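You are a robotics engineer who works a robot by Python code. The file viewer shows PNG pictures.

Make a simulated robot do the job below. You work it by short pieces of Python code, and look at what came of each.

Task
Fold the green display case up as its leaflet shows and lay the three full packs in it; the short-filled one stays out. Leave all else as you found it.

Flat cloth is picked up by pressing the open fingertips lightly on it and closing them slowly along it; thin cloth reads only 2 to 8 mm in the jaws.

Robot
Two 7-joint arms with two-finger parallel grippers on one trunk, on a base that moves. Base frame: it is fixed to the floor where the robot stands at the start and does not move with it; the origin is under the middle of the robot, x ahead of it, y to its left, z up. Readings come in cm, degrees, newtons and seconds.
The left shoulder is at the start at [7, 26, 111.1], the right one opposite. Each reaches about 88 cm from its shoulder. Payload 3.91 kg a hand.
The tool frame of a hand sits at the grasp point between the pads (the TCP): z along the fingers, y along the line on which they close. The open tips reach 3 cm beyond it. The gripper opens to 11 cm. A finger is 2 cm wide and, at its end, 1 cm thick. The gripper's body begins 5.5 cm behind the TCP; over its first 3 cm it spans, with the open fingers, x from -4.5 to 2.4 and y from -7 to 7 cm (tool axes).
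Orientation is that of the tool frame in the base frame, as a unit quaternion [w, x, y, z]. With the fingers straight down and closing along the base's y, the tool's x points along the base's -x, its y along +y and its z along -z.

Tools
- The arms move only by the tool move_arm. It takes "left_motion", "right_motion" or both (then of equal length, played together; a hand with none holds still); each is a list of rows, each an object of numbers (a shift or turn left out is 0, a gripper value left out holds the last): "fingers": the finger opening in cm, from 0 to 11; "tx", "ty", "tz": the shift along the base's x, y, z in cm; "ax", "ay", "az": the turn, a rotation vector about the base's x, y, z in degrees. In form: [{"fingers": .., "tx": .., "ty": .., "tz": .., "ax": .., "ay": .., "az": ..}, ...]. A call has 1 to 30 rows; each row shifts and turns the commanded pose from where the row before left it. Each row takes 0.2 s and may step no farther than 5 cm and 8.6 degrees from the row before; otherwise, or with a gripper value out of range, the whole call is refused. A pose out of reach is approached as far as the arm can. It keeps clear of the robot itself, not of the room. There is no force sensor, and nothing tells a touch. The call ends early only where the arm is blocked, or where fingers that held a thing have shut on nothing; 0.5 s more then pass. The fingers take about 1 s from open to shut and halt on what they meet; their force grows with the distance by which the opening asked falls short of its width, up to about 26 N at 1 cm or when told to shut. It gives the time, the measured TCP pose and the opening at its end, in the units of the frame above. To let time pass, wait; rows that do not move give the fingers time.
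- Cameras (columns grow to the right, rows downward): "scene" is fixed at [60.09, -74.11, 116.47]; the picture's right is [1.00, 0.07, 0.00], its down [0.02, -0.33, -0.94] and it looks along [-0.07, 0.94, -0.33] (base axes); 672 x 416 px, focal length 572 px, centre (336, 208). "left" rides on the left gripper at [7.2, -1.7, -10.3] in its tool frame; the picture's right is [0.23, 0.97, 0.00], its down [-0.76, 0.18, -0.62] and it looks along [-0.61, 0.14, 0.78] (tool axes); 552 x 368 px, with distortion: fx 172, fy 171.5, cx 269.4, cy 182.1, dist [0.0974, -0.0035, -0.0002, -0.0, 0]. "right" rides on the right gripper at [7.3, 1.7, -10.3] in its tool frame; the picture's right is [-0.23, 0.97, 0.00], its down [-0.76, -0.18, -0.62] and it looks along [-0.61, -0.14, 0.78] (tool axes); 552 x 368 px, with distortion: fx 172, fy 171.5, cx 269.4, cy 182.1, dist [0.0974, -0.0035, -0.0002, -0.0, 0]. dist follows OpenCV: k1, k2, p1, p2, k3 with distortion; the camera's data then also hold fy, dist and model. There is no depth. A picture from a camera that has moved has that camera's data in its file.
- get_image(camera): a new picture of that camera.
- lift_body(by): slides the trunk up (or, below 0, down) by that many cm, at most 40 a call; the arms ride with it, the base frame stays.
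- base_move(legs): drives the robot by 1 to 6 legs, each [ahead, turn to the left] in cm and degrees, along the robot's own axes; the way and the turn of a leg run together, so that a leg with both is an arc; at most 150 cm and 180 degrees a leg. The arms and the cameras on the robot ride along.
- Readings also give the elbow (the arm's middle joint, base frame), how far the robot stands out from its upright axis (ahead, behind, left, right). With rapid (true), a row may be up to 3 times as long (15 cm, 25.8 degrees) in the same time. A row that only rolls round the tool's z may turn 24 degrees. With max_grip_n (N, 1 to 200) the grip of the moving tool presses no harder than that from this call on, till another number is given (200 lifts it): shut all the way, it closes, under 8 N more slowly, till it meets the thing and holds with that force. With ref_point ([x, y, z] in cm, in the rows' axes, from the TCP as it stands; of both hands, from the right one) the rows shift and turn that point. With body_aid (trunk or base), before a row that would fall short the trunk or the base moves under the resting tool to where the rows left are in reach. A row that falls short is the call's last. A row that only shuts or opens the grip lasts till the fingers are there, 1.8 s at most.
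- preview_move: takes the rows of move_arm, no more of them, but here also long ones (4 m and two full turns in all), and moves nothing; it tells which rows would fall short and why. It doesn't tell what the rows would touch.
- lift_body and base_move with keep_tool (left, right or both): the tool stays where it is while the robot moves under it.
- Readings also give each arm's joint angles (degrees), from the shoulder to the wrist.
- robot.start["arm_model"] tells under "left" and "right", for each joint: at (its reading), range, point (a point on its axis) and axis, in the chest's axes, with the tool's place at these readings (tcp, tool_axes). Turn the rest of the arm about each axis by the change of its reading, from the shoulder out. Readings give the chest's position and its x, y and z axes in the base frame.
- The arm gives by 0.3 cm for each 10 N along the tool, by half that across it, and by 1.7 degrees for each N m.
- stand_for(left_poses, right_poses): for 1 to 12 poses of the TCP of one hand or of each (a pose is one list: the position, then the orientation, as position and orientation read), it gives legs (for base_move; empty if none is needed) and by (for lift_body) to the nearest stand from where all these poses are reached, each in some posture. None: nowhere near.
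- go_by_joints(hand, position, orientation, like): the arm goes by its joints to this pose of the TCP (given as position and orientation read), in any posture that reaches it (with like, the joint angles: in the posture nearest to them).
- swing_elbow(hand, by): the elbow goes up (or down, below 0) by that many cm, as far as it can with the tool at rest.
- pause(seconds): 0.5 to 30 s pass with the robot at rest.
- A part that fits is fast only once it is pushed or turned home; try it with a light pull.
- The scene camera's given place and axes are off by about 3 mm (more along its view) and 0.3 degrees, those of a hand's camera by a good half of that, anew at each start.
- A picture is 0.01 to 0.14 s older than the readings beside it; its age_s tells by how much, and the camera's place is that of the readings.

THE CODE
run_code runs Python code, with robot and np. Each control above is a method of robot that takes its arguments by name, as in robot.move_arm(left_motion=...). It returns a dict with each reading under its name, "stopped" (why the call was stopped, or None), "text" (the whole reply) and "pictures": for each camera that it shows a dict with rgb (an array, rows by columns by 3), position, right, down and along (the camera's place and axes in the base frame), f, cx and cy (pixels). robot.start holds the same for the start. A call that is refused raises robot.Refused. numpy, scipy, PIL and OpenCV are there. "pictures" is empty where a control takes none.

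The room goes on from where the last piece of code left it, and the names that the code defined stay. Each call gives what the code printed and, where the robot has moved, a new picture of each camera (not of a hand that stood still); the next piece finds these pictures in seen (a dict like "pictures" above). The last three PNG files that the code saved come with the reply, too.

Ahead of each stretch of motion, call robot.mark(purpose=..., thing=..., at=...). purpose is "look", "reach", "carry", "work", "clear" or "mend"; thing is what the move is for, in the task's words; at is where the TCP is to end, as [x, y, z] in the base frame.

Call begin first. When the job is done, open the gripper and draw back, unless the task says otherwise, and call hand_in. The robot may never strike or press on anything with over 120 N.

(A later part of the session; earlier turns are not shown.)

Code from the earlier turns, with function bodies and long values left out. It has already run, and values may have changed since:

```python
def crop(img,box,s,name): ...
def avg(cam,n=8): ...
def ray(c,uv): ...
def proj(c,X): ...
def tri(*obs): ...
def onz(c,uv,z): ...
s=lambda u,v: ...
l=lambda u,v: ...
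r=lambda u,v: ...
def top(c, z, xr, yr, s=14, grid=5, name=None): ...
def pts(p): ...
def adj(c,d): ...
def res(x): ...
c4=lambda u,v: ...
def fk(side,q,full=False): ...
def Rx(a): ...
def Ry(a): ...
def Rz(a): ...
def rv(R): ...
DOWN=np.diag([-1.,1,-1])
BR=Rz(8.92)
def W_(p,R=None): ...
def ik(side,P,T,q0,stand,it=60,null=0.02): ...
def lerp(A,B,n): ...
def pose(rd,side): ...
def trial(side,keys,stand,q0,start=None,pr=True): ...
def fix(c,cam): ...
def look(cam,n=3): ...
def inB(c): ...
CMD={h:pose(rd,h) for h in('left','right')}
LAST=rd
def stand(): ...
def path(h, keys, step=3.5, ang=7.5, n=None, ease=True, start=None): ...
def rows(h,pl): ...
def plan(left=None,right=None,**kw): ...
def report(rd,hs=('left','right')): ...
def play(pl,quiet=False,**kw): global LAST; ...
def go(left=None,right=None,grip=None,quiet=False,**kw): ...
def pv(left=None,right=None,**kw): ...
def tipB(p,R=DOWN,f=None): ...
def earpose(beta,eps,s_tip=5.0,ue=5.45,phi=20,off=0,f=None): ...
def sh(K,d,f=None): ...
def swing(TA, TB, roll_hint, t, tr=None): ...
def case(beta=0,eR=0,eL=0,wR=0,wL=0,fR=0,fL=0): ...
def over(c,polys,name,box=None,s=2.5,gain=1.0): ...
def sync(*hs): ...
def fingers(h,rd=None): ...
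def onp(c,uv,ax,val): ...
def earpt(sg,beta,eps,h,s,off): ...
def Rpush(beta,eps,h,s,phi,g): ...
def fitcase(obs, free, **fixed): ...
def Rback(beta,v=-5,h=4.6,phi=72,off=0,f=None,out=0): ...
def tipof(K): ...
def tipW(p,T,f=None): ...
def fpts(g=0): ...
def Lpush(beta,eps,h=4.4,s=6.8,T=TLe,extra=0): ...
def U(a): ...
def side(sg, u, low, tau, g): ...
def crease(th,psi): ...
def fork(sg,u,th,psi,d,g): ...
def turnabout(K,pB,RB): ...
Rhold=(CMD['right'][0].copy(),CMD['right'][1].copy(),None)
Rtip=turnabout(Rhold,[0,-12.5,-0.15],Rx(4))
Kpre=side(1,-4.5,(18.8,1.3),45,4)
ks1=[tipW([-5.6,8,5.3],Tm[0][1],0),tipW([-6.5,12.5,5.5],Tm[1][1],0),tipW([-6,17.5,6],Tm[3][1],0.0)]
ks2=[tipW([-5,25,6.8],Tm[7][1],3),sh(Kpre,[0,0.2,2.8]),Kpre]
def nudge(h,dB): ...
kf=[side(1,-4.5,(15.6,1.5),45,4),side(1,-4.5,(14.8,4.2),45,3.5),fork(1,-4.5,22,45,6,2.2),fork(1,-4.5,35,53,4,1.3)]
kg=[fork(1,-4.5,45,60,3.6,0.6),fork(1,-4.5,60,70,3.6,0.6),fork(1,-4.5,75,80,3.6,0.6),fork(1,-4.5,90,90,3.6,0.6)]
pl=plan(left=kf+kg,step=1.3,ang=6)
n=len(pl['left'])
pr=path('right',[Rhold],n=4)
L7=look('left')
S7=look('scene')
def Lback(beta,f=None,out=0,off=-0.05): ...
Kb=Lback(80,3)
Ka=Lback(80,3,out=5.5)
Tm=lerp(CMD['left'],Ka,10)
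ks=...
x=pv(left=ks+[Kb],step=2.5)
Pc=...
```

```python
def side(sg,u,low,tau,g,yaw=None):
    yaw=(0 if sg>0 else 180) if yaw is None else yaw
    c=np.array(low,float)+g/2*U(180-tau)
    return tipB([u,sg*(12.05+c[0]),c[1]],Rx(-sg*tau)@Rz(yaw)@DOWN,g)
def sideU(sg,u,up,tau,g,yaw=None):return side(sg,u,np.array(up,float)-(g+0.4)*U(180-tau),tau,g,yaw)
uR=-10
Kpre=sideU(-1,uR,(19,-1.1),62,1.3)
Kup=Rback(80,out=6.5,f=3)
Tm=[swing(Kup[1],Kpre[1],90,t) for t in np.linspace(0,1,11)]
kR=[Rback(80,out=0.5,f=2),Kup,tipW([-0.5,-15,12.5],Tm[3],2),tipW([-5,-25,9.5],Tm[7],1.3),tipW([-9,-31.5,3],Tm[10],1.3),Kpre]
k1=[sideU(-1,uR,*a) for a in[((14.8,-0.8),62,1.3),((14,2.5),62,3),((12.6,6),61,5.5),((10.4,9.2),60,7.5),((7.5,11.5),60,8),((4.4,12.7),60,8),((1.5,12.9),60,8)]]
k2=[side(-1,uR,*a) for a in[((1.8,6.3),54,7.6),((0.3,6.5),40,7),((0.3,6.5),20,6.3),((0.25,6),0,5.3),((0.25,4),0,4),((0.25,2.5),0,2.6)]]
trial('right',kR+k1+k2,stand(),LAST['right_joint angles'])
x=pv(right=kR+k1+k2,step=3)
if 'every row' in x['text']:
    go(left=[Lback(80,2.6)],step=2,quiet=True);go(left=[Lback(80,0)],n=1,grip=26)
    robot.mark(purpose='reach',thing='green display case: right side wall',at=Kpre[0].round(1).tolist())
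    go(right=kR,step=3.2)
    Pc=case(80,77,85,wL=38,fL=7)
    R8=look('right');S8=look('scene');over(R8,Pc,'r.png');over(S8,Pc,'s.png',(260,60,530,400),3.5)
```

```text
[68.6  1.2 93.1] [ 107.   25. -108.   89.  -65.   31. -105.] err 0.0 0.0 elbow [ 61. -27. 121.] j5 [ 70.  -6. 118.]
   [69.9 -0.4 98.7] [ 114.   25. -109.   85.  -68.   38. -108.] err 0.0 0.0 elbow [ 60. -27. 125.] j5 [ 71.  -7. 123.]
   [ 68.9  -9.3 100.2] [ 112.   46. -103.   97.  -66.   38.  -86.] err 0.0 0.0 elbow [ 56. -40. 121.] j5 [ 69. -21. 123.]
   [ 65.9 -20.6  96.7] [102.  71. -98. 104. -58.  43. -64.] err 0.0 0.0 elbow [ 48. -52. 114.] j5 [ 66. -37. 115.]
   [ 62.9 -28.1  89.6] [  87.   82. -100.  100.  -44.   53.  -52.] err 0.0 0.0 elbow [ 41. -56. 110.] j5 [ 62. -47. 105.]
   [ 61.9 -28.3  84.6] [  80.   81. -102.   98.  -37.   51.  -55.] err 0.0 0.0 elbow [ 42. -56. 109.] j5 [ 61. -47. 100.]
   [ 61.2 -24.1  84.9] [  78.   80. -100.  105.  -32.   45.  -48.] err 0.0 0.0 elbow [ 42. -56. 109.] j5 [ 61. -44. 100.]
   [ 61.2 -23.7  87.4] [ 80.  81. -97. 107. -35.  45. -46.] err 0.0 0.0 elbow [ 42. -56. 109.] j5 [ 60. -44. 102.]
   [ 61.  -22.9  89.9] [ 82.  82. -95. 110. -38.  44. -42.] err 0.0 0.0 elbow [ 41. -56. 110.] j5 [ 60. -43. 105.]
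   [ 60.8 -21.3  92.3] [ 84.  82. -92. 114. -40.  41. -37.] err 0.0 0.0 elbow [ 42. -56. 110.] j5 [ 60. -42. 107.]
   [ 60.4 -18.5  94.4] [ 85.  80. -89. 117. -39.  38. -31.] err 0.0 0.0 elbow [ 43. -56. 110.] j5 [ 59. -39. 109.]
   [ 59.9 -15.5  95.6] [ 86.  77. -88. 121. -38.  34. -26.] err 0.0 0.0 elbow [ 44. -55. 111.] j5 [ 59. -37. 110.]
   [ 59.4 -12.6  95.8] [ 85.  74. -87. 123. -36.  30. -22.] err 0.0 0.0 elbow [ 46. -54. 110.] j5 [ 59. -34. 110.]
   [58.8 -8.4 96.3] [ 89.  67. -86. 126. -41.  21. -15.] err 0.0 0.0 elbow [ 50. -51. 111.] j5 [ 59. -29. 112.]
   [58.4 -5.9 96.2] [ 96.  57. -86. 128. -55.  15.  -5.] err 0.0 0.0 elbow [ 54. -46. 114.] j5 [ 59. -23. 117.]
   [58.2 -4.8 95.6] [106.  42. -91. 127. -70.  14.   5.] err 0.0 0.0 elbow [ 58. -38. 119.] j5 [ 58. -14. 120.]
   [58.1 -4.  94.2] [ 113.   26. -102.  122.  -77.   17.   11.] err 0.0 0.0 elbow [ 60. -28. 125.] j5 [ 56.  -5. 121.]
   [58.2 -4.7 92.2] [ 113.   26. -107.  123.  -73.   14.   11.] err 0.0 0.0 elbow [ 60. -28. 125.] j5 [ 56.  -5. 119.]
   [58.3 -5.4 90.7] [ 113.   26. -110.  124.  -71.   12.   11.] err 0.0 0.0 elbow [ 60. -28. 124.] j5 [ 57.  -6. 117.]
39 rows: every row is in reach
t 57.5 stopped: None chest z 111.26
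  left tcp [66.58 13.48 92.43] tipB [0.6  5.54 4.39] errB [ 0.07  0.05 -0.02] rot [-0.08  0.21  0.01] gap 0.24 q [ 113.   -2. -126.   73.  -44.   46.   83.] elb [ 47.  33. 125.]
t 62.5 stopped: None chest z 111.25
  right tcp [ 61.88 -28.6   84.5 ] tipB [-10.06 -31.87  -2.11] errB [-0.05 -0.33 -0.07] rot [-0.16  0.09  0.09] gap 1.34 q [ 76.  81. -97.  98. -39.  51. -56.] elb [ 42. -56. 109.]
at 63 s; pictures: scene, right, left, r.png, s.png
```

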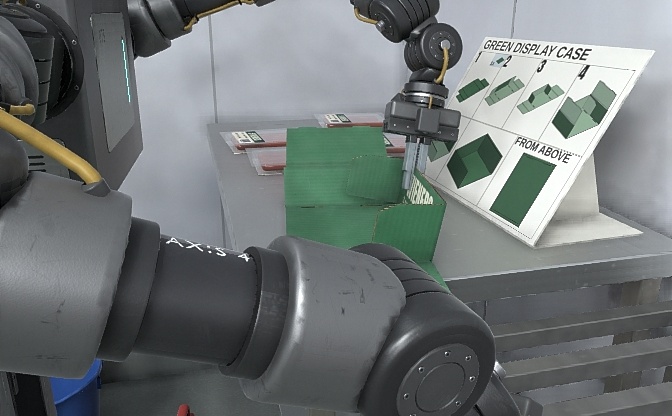

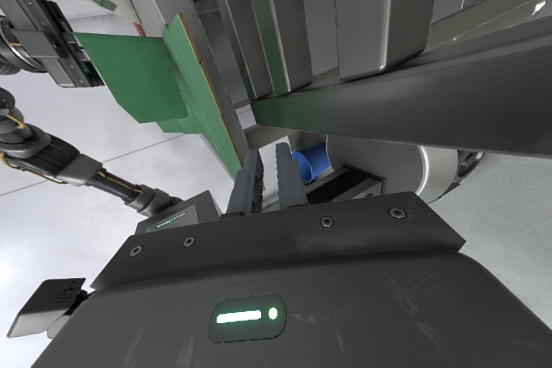

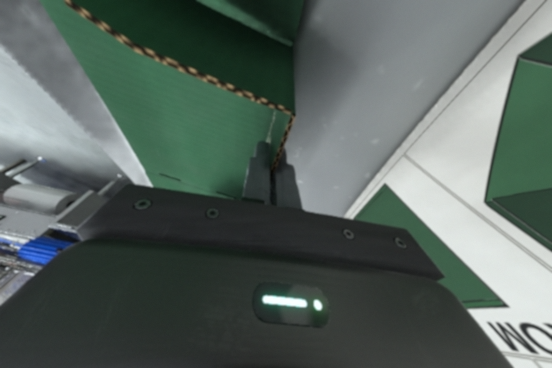

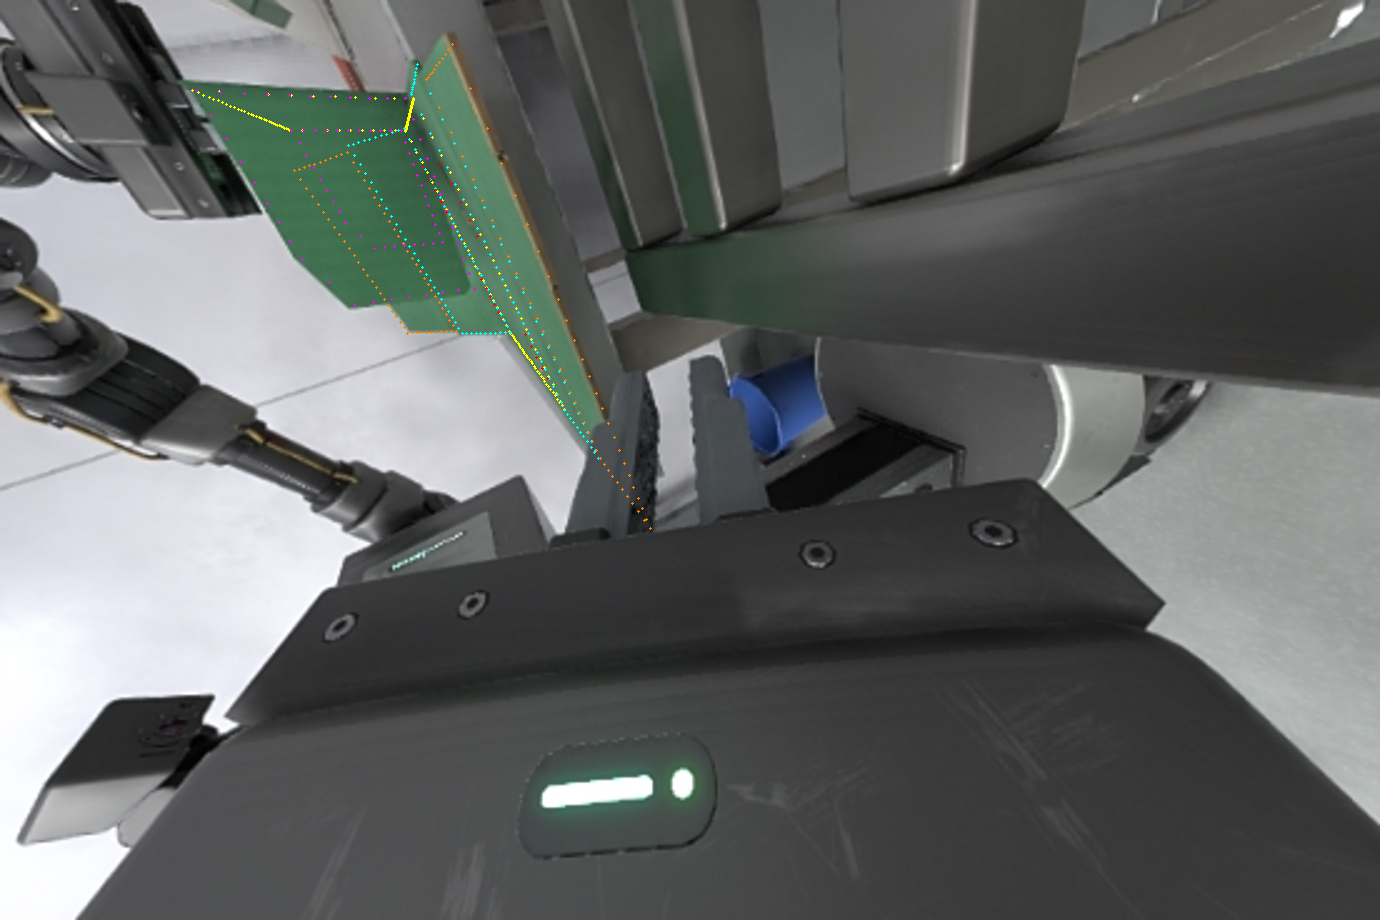

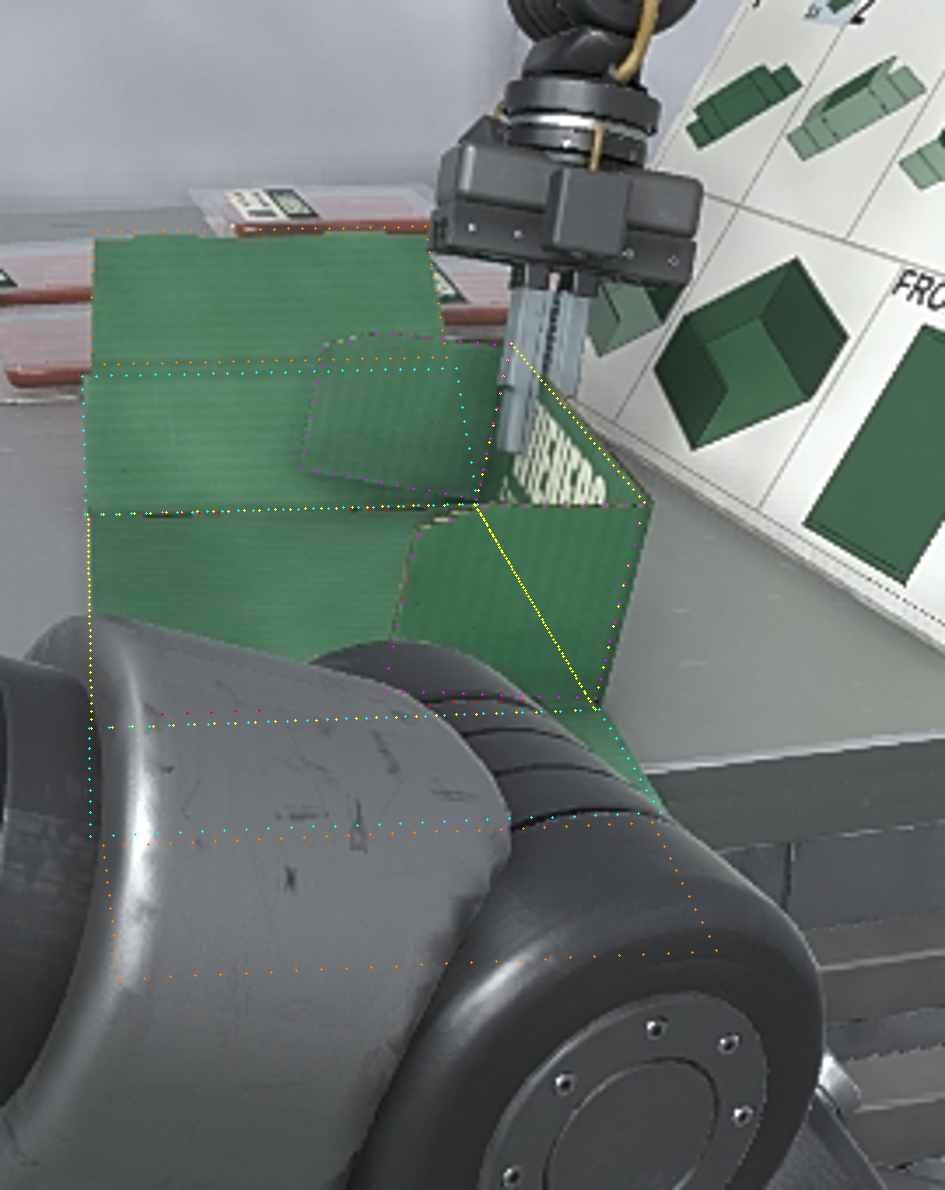

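```python
nudge('right',[0,-0.2,-0.1])
robot.mark(purpose='work',thing='green display case: fold the right side wall up',at=k1[-2][0].round(1).tolist())
rd=go(right=k1[:-1],step=1.5);report(rd,['left'])
Pc=case(80,85,85,wL=38,fL=7,wR=60,fR=30)
R8=look('right');S8=look('scene');over(R8,Pc,'r.png');over(look('left'),Pc,'l.png')
```

```text
t 66.1 stopped: None chest z 111.22
  right tcp [ 59.96 -15.37  95.56] tipB [ -9.9  -18.55   8.87] errB [ 0.1   0.1  -0.02] rot [-0.07  0.19 -0.07] gap 7.85 q [ 87.  77. -90. 121. -37.  34. -26.] elb [ 44. -55. 110.]
t 66.1 stopped: None chest z 111.22
  left tcp [66.57 13.5  92.45] tipB [0.59 5.57 4.41] errB [ 0.06  0.07 -0.  ] rot [-0.08  0.21  0.01] gap 0.23 q [ 114.   -2. -126.   73.  -45.   46.   83.] elb [ 47.  33. 125.]
at 66 s; pictures: scene, right, r.png, l.png
```

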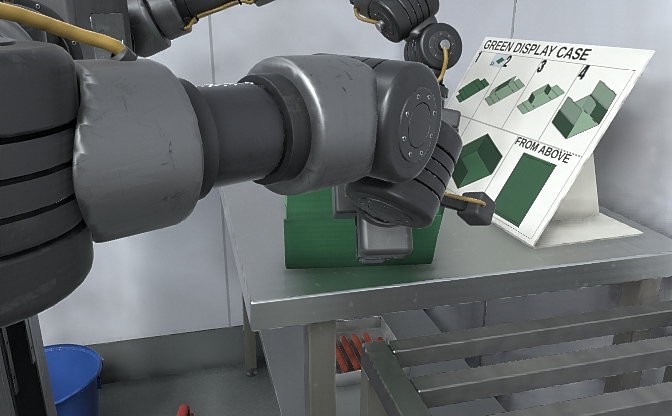

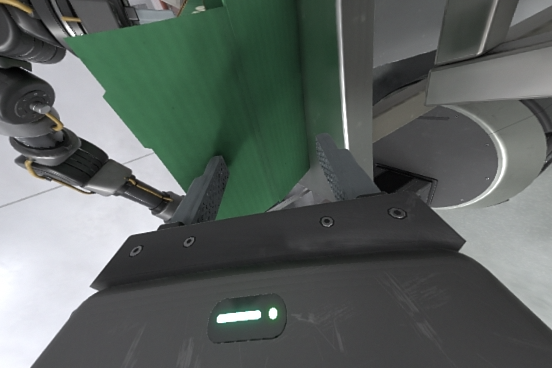

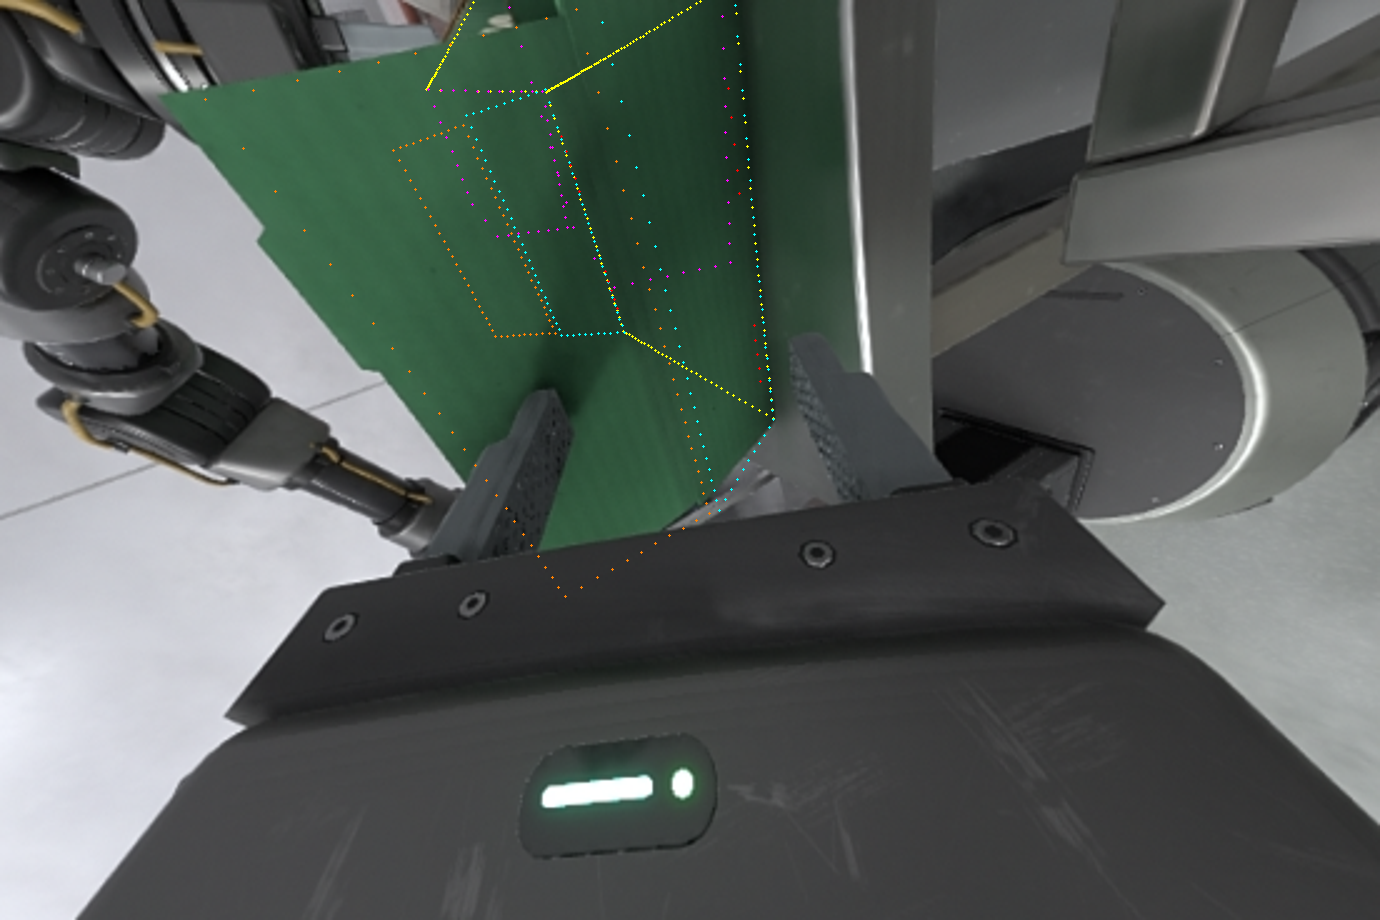

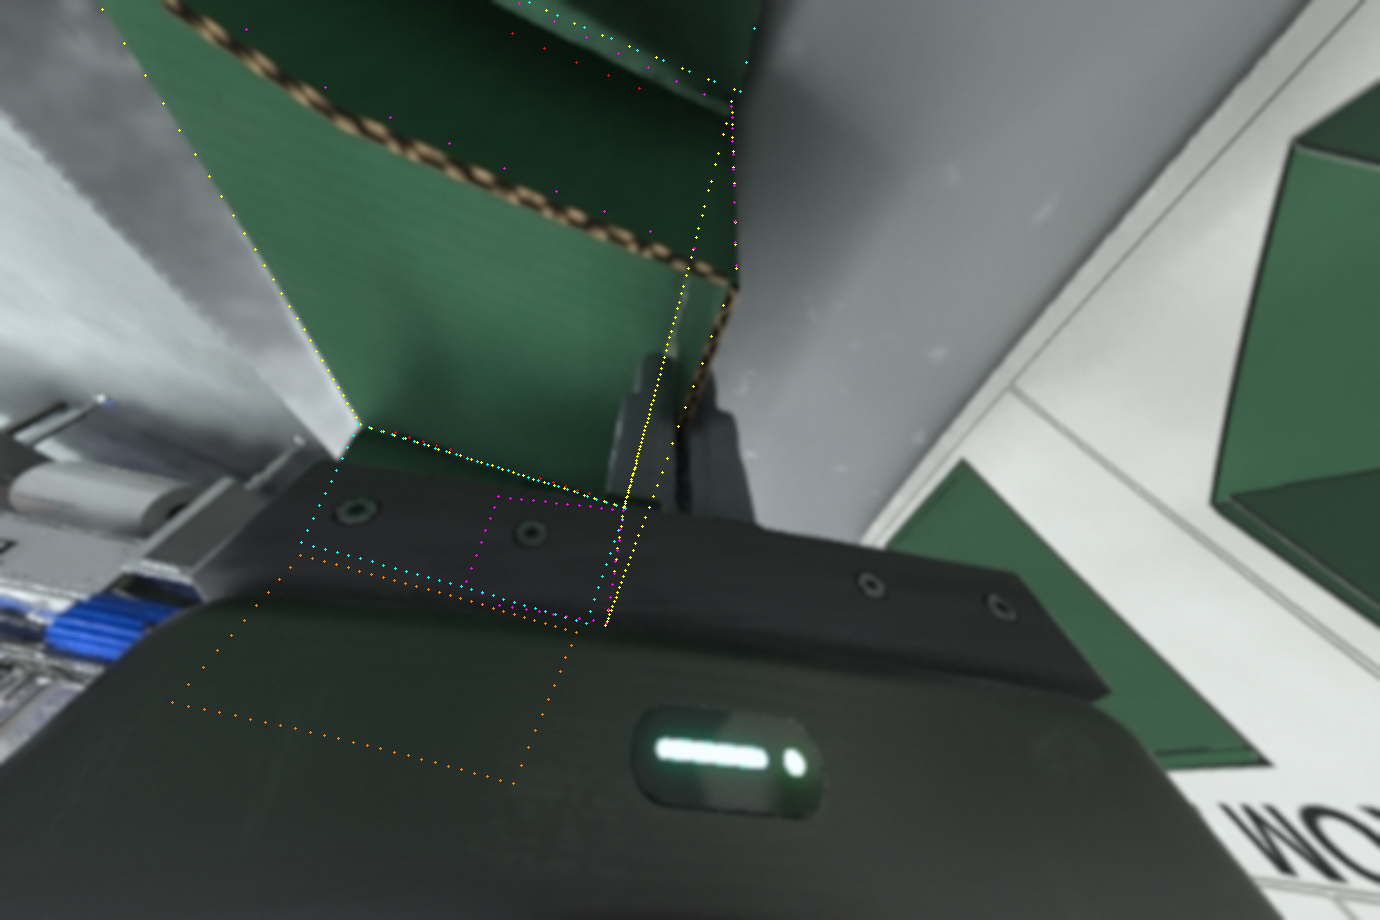

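```python
fitcase([(R8,'flapR',1,l(160,96)),(R8,'flapR',0,l(560,14))],dict(wR=60,fR=20),beta=80)
Lsq=turnabout(CMD['left'],[-0.25,0,0],Ry(-9.7))
ka=[sideU(-1,uR,(2.2,13.3),60,8),sideU(-1,uR,(0,13.6),60,8),sideU(-1,uR,(-1.6,13.4),58,7.8),side(-1,uR,(1.6,6.4),53,7.5),side(-1,uR,(0.45,6.6),40,6.8)]
pl=plan(right=ka,step=0.9);n=len(pl['right']);pr=path('left',[Lsq],n=4);print(n)
pl['left']=[(CMD['left'][0],CMD['left'][1],0)]*4+pr+[pr[-1]]*(n-8)
robot.mark(purpose='work',thing='green display case: right side wall up, roll its flap over',at=ka[-1][0].round(1).tolist())
play(pl)
Pc=case(90,90,87,wL=38,fL=7,wR=90,fR=65)
R8=look('right');S8=look('scene');over(R8,Pc,'r.png');over(look('left'),Pc,'l.png')
```

```text
{'wR': 64.8, 'fR': 15.06} res [ 0.26 -0.03 -0.01 -0.09 -0.01 -0.05]
14
t 69.4 stopped: None chest z 111.32
  right tcp [58.5  -6.08 96.35] tipB [-9.9  -9.81  8.87] errB [0.1  0.08 0.08] rot [ 0.26  0.14 -0.31] gap 6.79 q [ 98.  57. -89. 128. -53.  16.  -5.] elb [ 54. -46. 115.]
  left tcp [65.22 13.26 92.61] tipB [-0.3   5.53  4.52] errB [-0.07  0.04  0.04] rot [-0.19  0.3  -0.16] gap 0.24 q [ 116.    2. -124.   86.  -41.   31.   88.] elb [ 46.  35. 127.]
at 69 s; pictures: scene, right, left, r.png, l.png
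```

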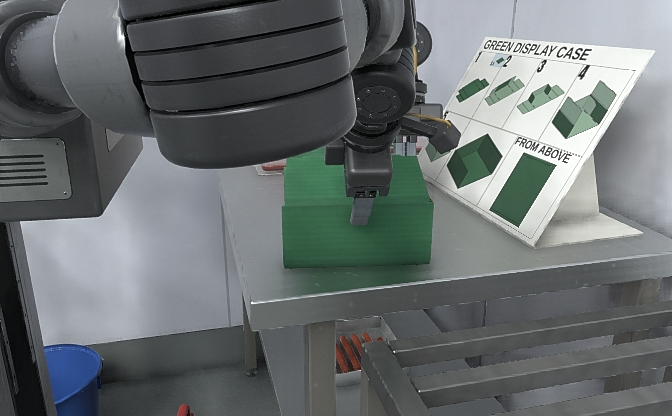

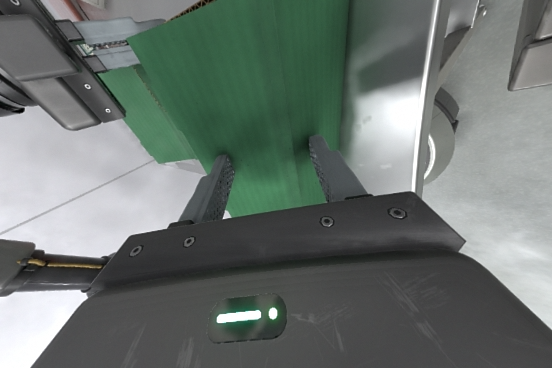

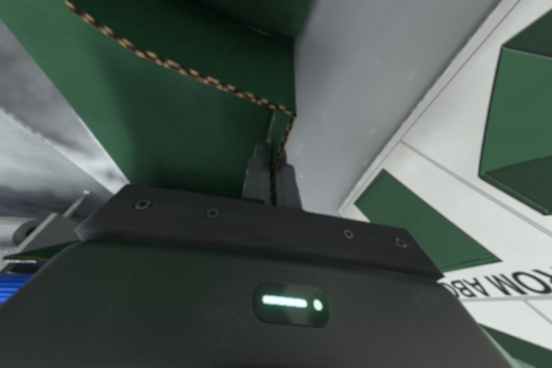

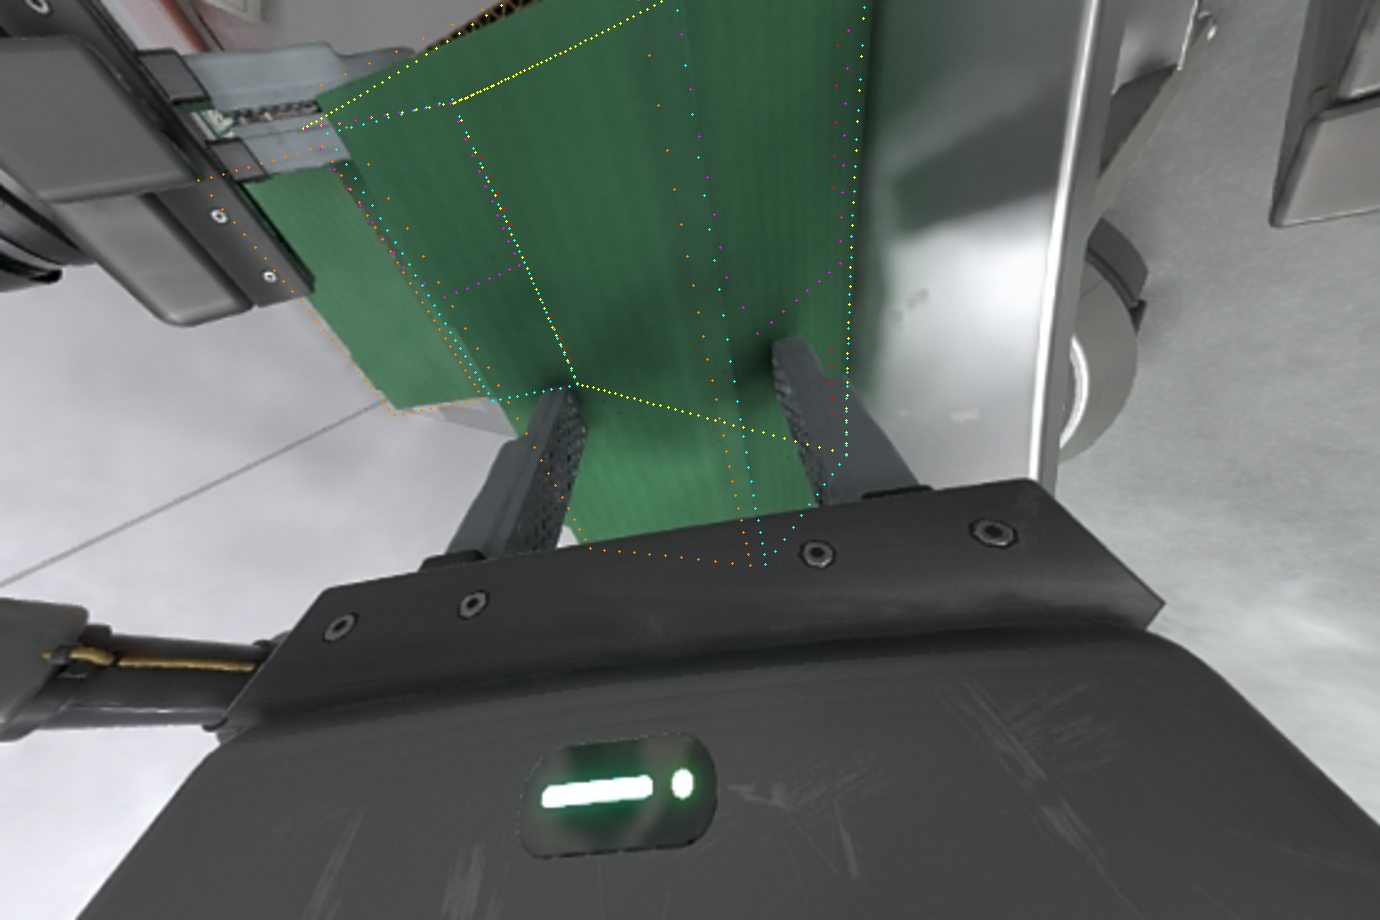

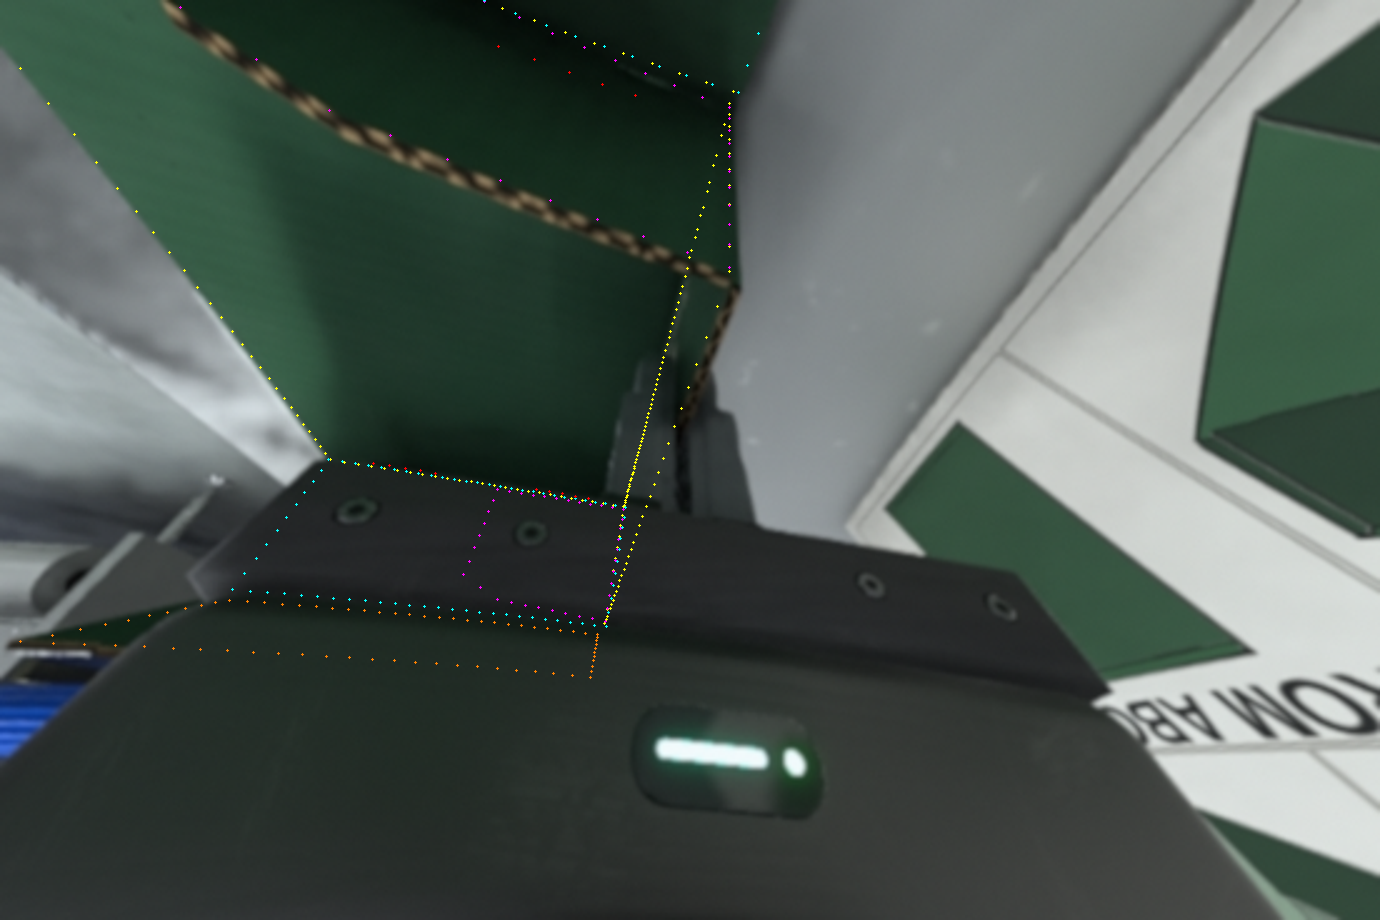

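```python
kb=[side(-1,uR,*a) for a in[((0.45,6.6),20,6.3),((0.4,6),3,5.3),((0.35,4.6),0,4.5)]]
robot.mark(purpose='work',thing='green display case: roll the right flap in',at=kb[-1][0].round(1).tolist())
rd=go(right=kb,step=0.9,ang=6);report(rd,['left'])
Pc=case(90,90,87,wL=38,fL=7,wR=90,fR=140)
R8=look('right');S8=look('scene');over(R8,Pc,'r.png');over(look('left'),Pc,'l.png');over(S8,Pc,'s.png',(260,100,460,290),6)
```

```text
t 71.9 stopped: None chest z 111.14
  right tcp [58.16 -4.45 92.8 ] tipB [ -9.98 -10.07   4.61] errB [0.02 0.07 0.01] rot [ 0.33 -0.14 -0.09] gap 4.65 q [ 116.   26. -109.  123.  -71.   15.   12.] elb [ 59. -28. 126.]
t 71.9 stopped: None chest z 111.14
  left tcp [65.24 13.24 92.61] tipB [-0.28  5.51  4.53] errB [-0.05  0.02  0.04] rot [-0.2   0.29 -0.24] gap 0.24 q [ 117.    1. -124.   86.  -41.   31.   88.] elb [ 46.  35. 127.]
at 72 s; pictures: scene, right, r.png, l.png, s.png
```

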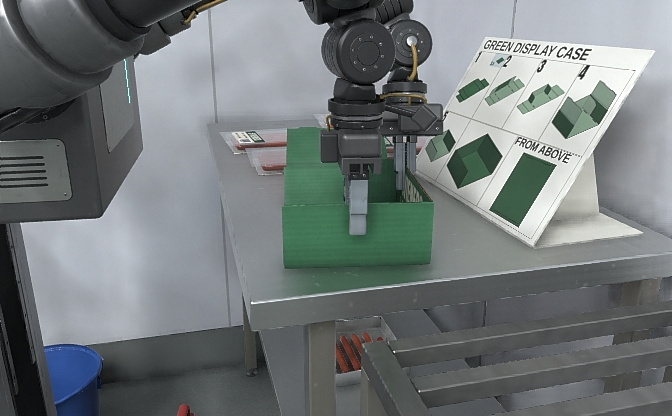

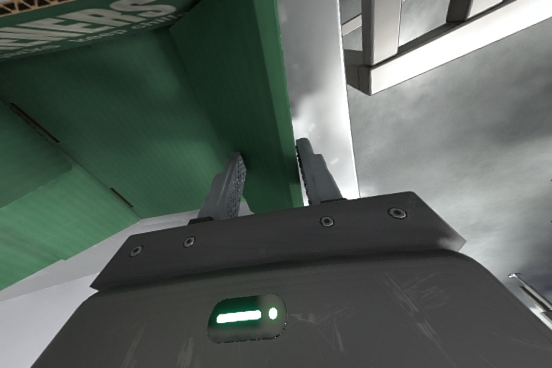

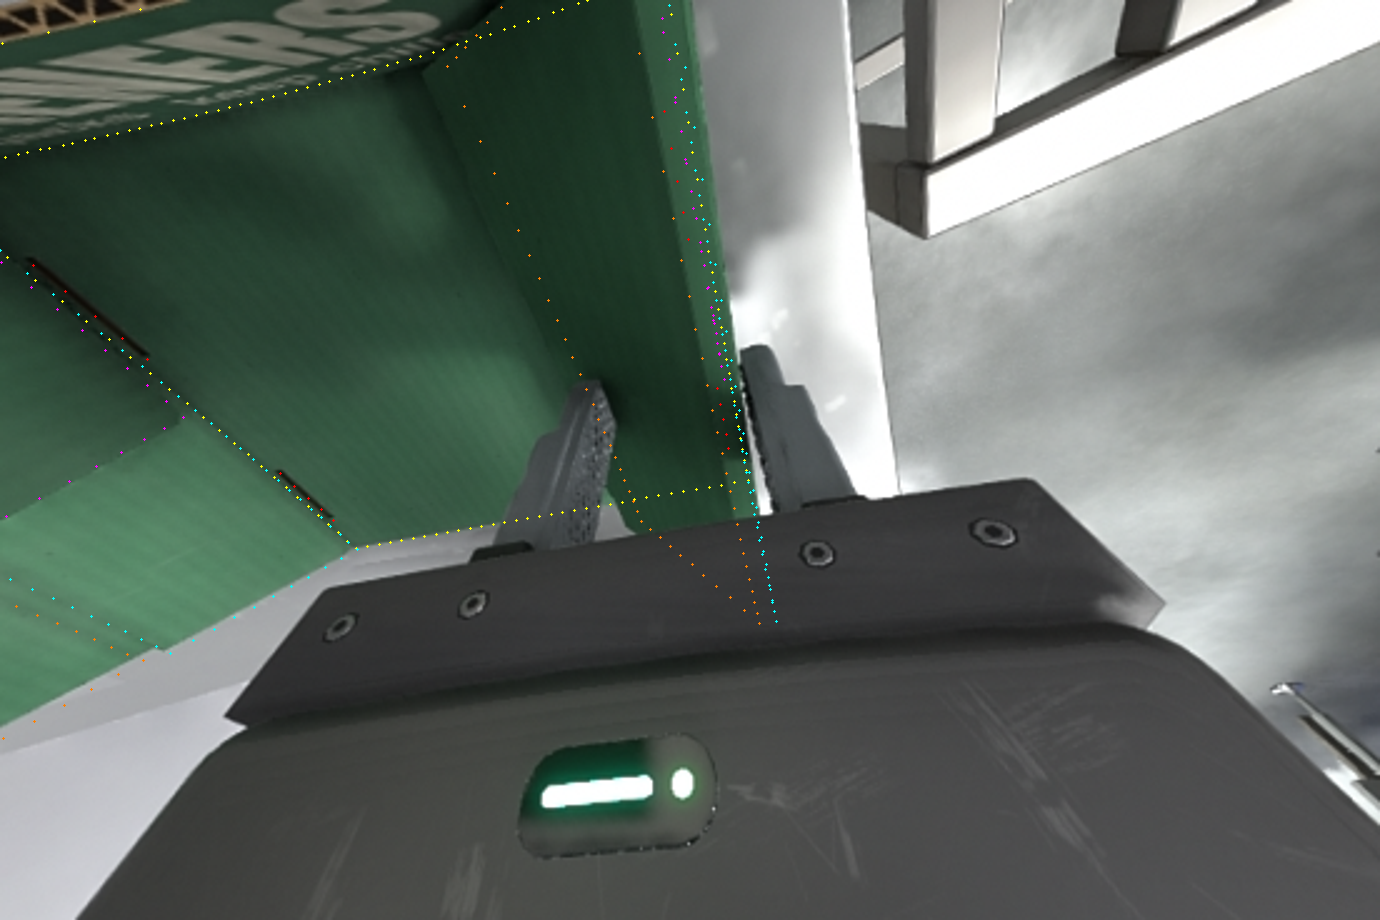

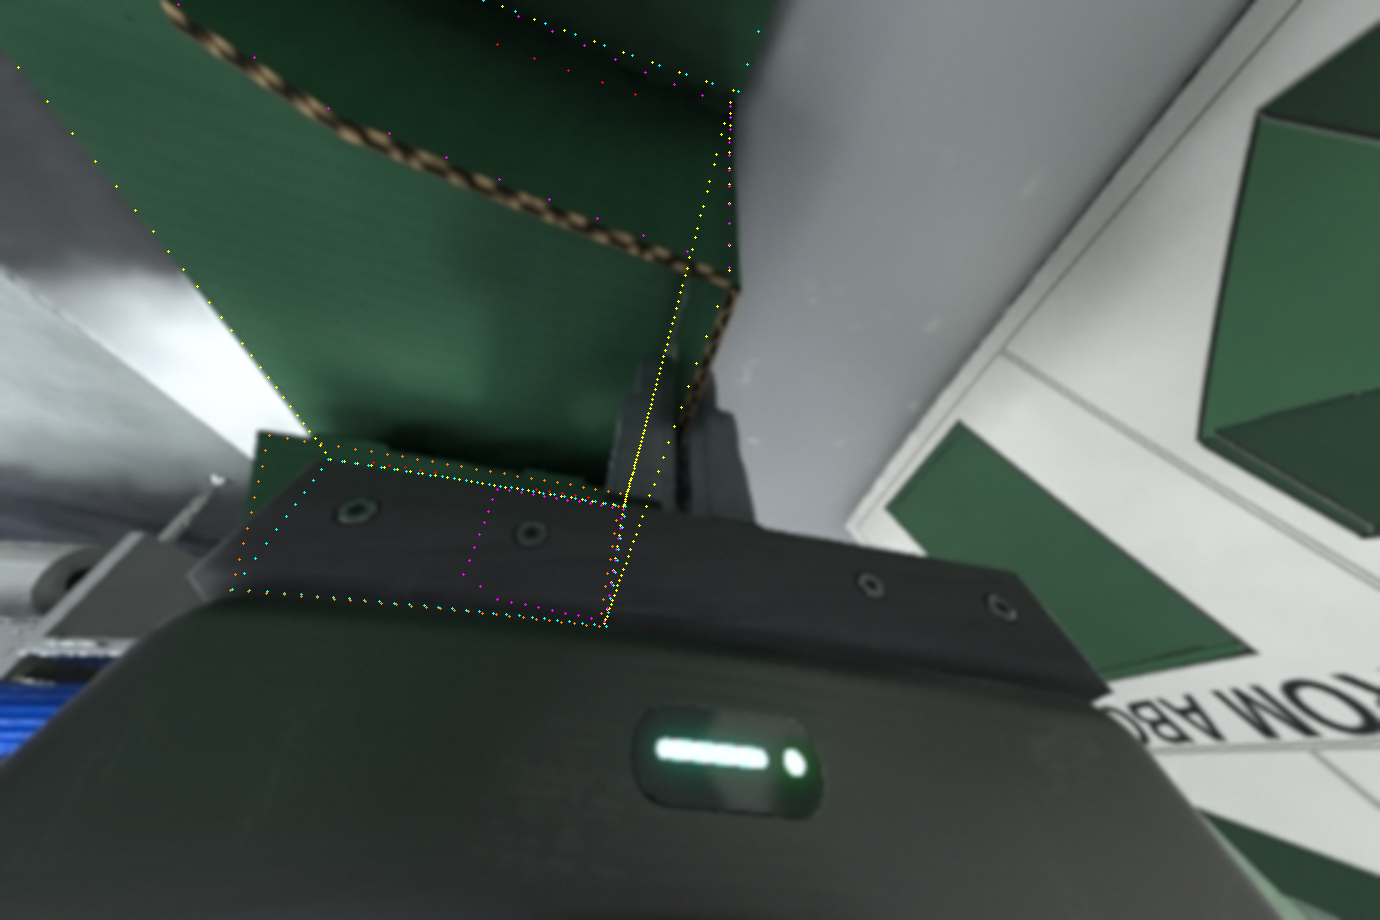

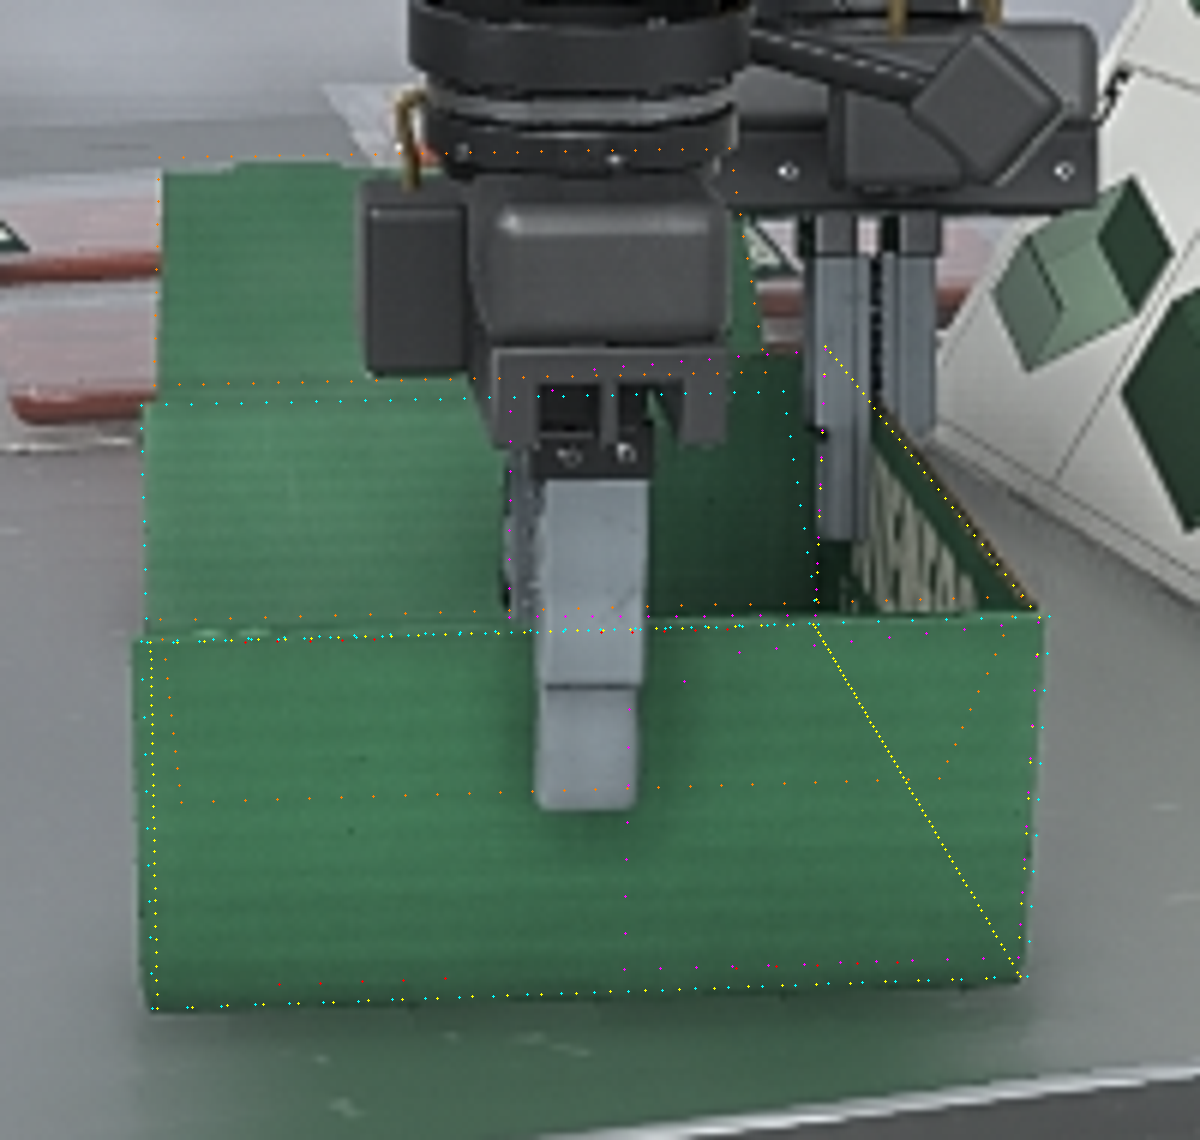

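```python
kc=[side(-1,uR,*a) for a in[((0.3,3.4),0,3.5),((0.25,2.5),0,2.4),((0.2,2.2),0,1.5)]]
Kc=tipB([uR,-11.75,2.2],Rz(180)@DOWN,0)
robot.mark(purpose='work',thing='green display case: press the right flap home',at=Kc[0].round(1).tolist())
rd=go(right=kc+[Kc],n=8,grip=26);report(rd,['left'])
Pc=case(90,90,87,wL=38,fL=7,wR=90,fR=180)
R8=look('right');S8=look('scene');over(R8,Pc,'r.png');over(look('left'),Pc,'l.png');over(S8,Pc,'s.png',(260,100,460,290),6)
```

```text
t 73.6 stopped: None chest z 111.19
  right tcp [58.41 -5.46 91.41] tipB [ -9.89 -11.05   3.22] errB [0.11 0.63 1.02] rot [ 1.26 -0.1   0.26] gap 2.32 q [ 114.   28. -110.  124.  -70.   13.    9.] elb [ 60. -29. 124.]
t 73.6 stopped: None chest z 111.19
  left tcp [65.22 13.32 92.59] tipB [-0.27  5.59  4.51] errB [-0.06  0.1   0.02] rot [-0.3   0.1   0.11] gap 0.23 q [ 117.    1. -124.   86.  -41.   30.   89.] elb [ 46.  35. 127.]
at 74 s; pictures: scene, right, r.png, l.png, s.png
```

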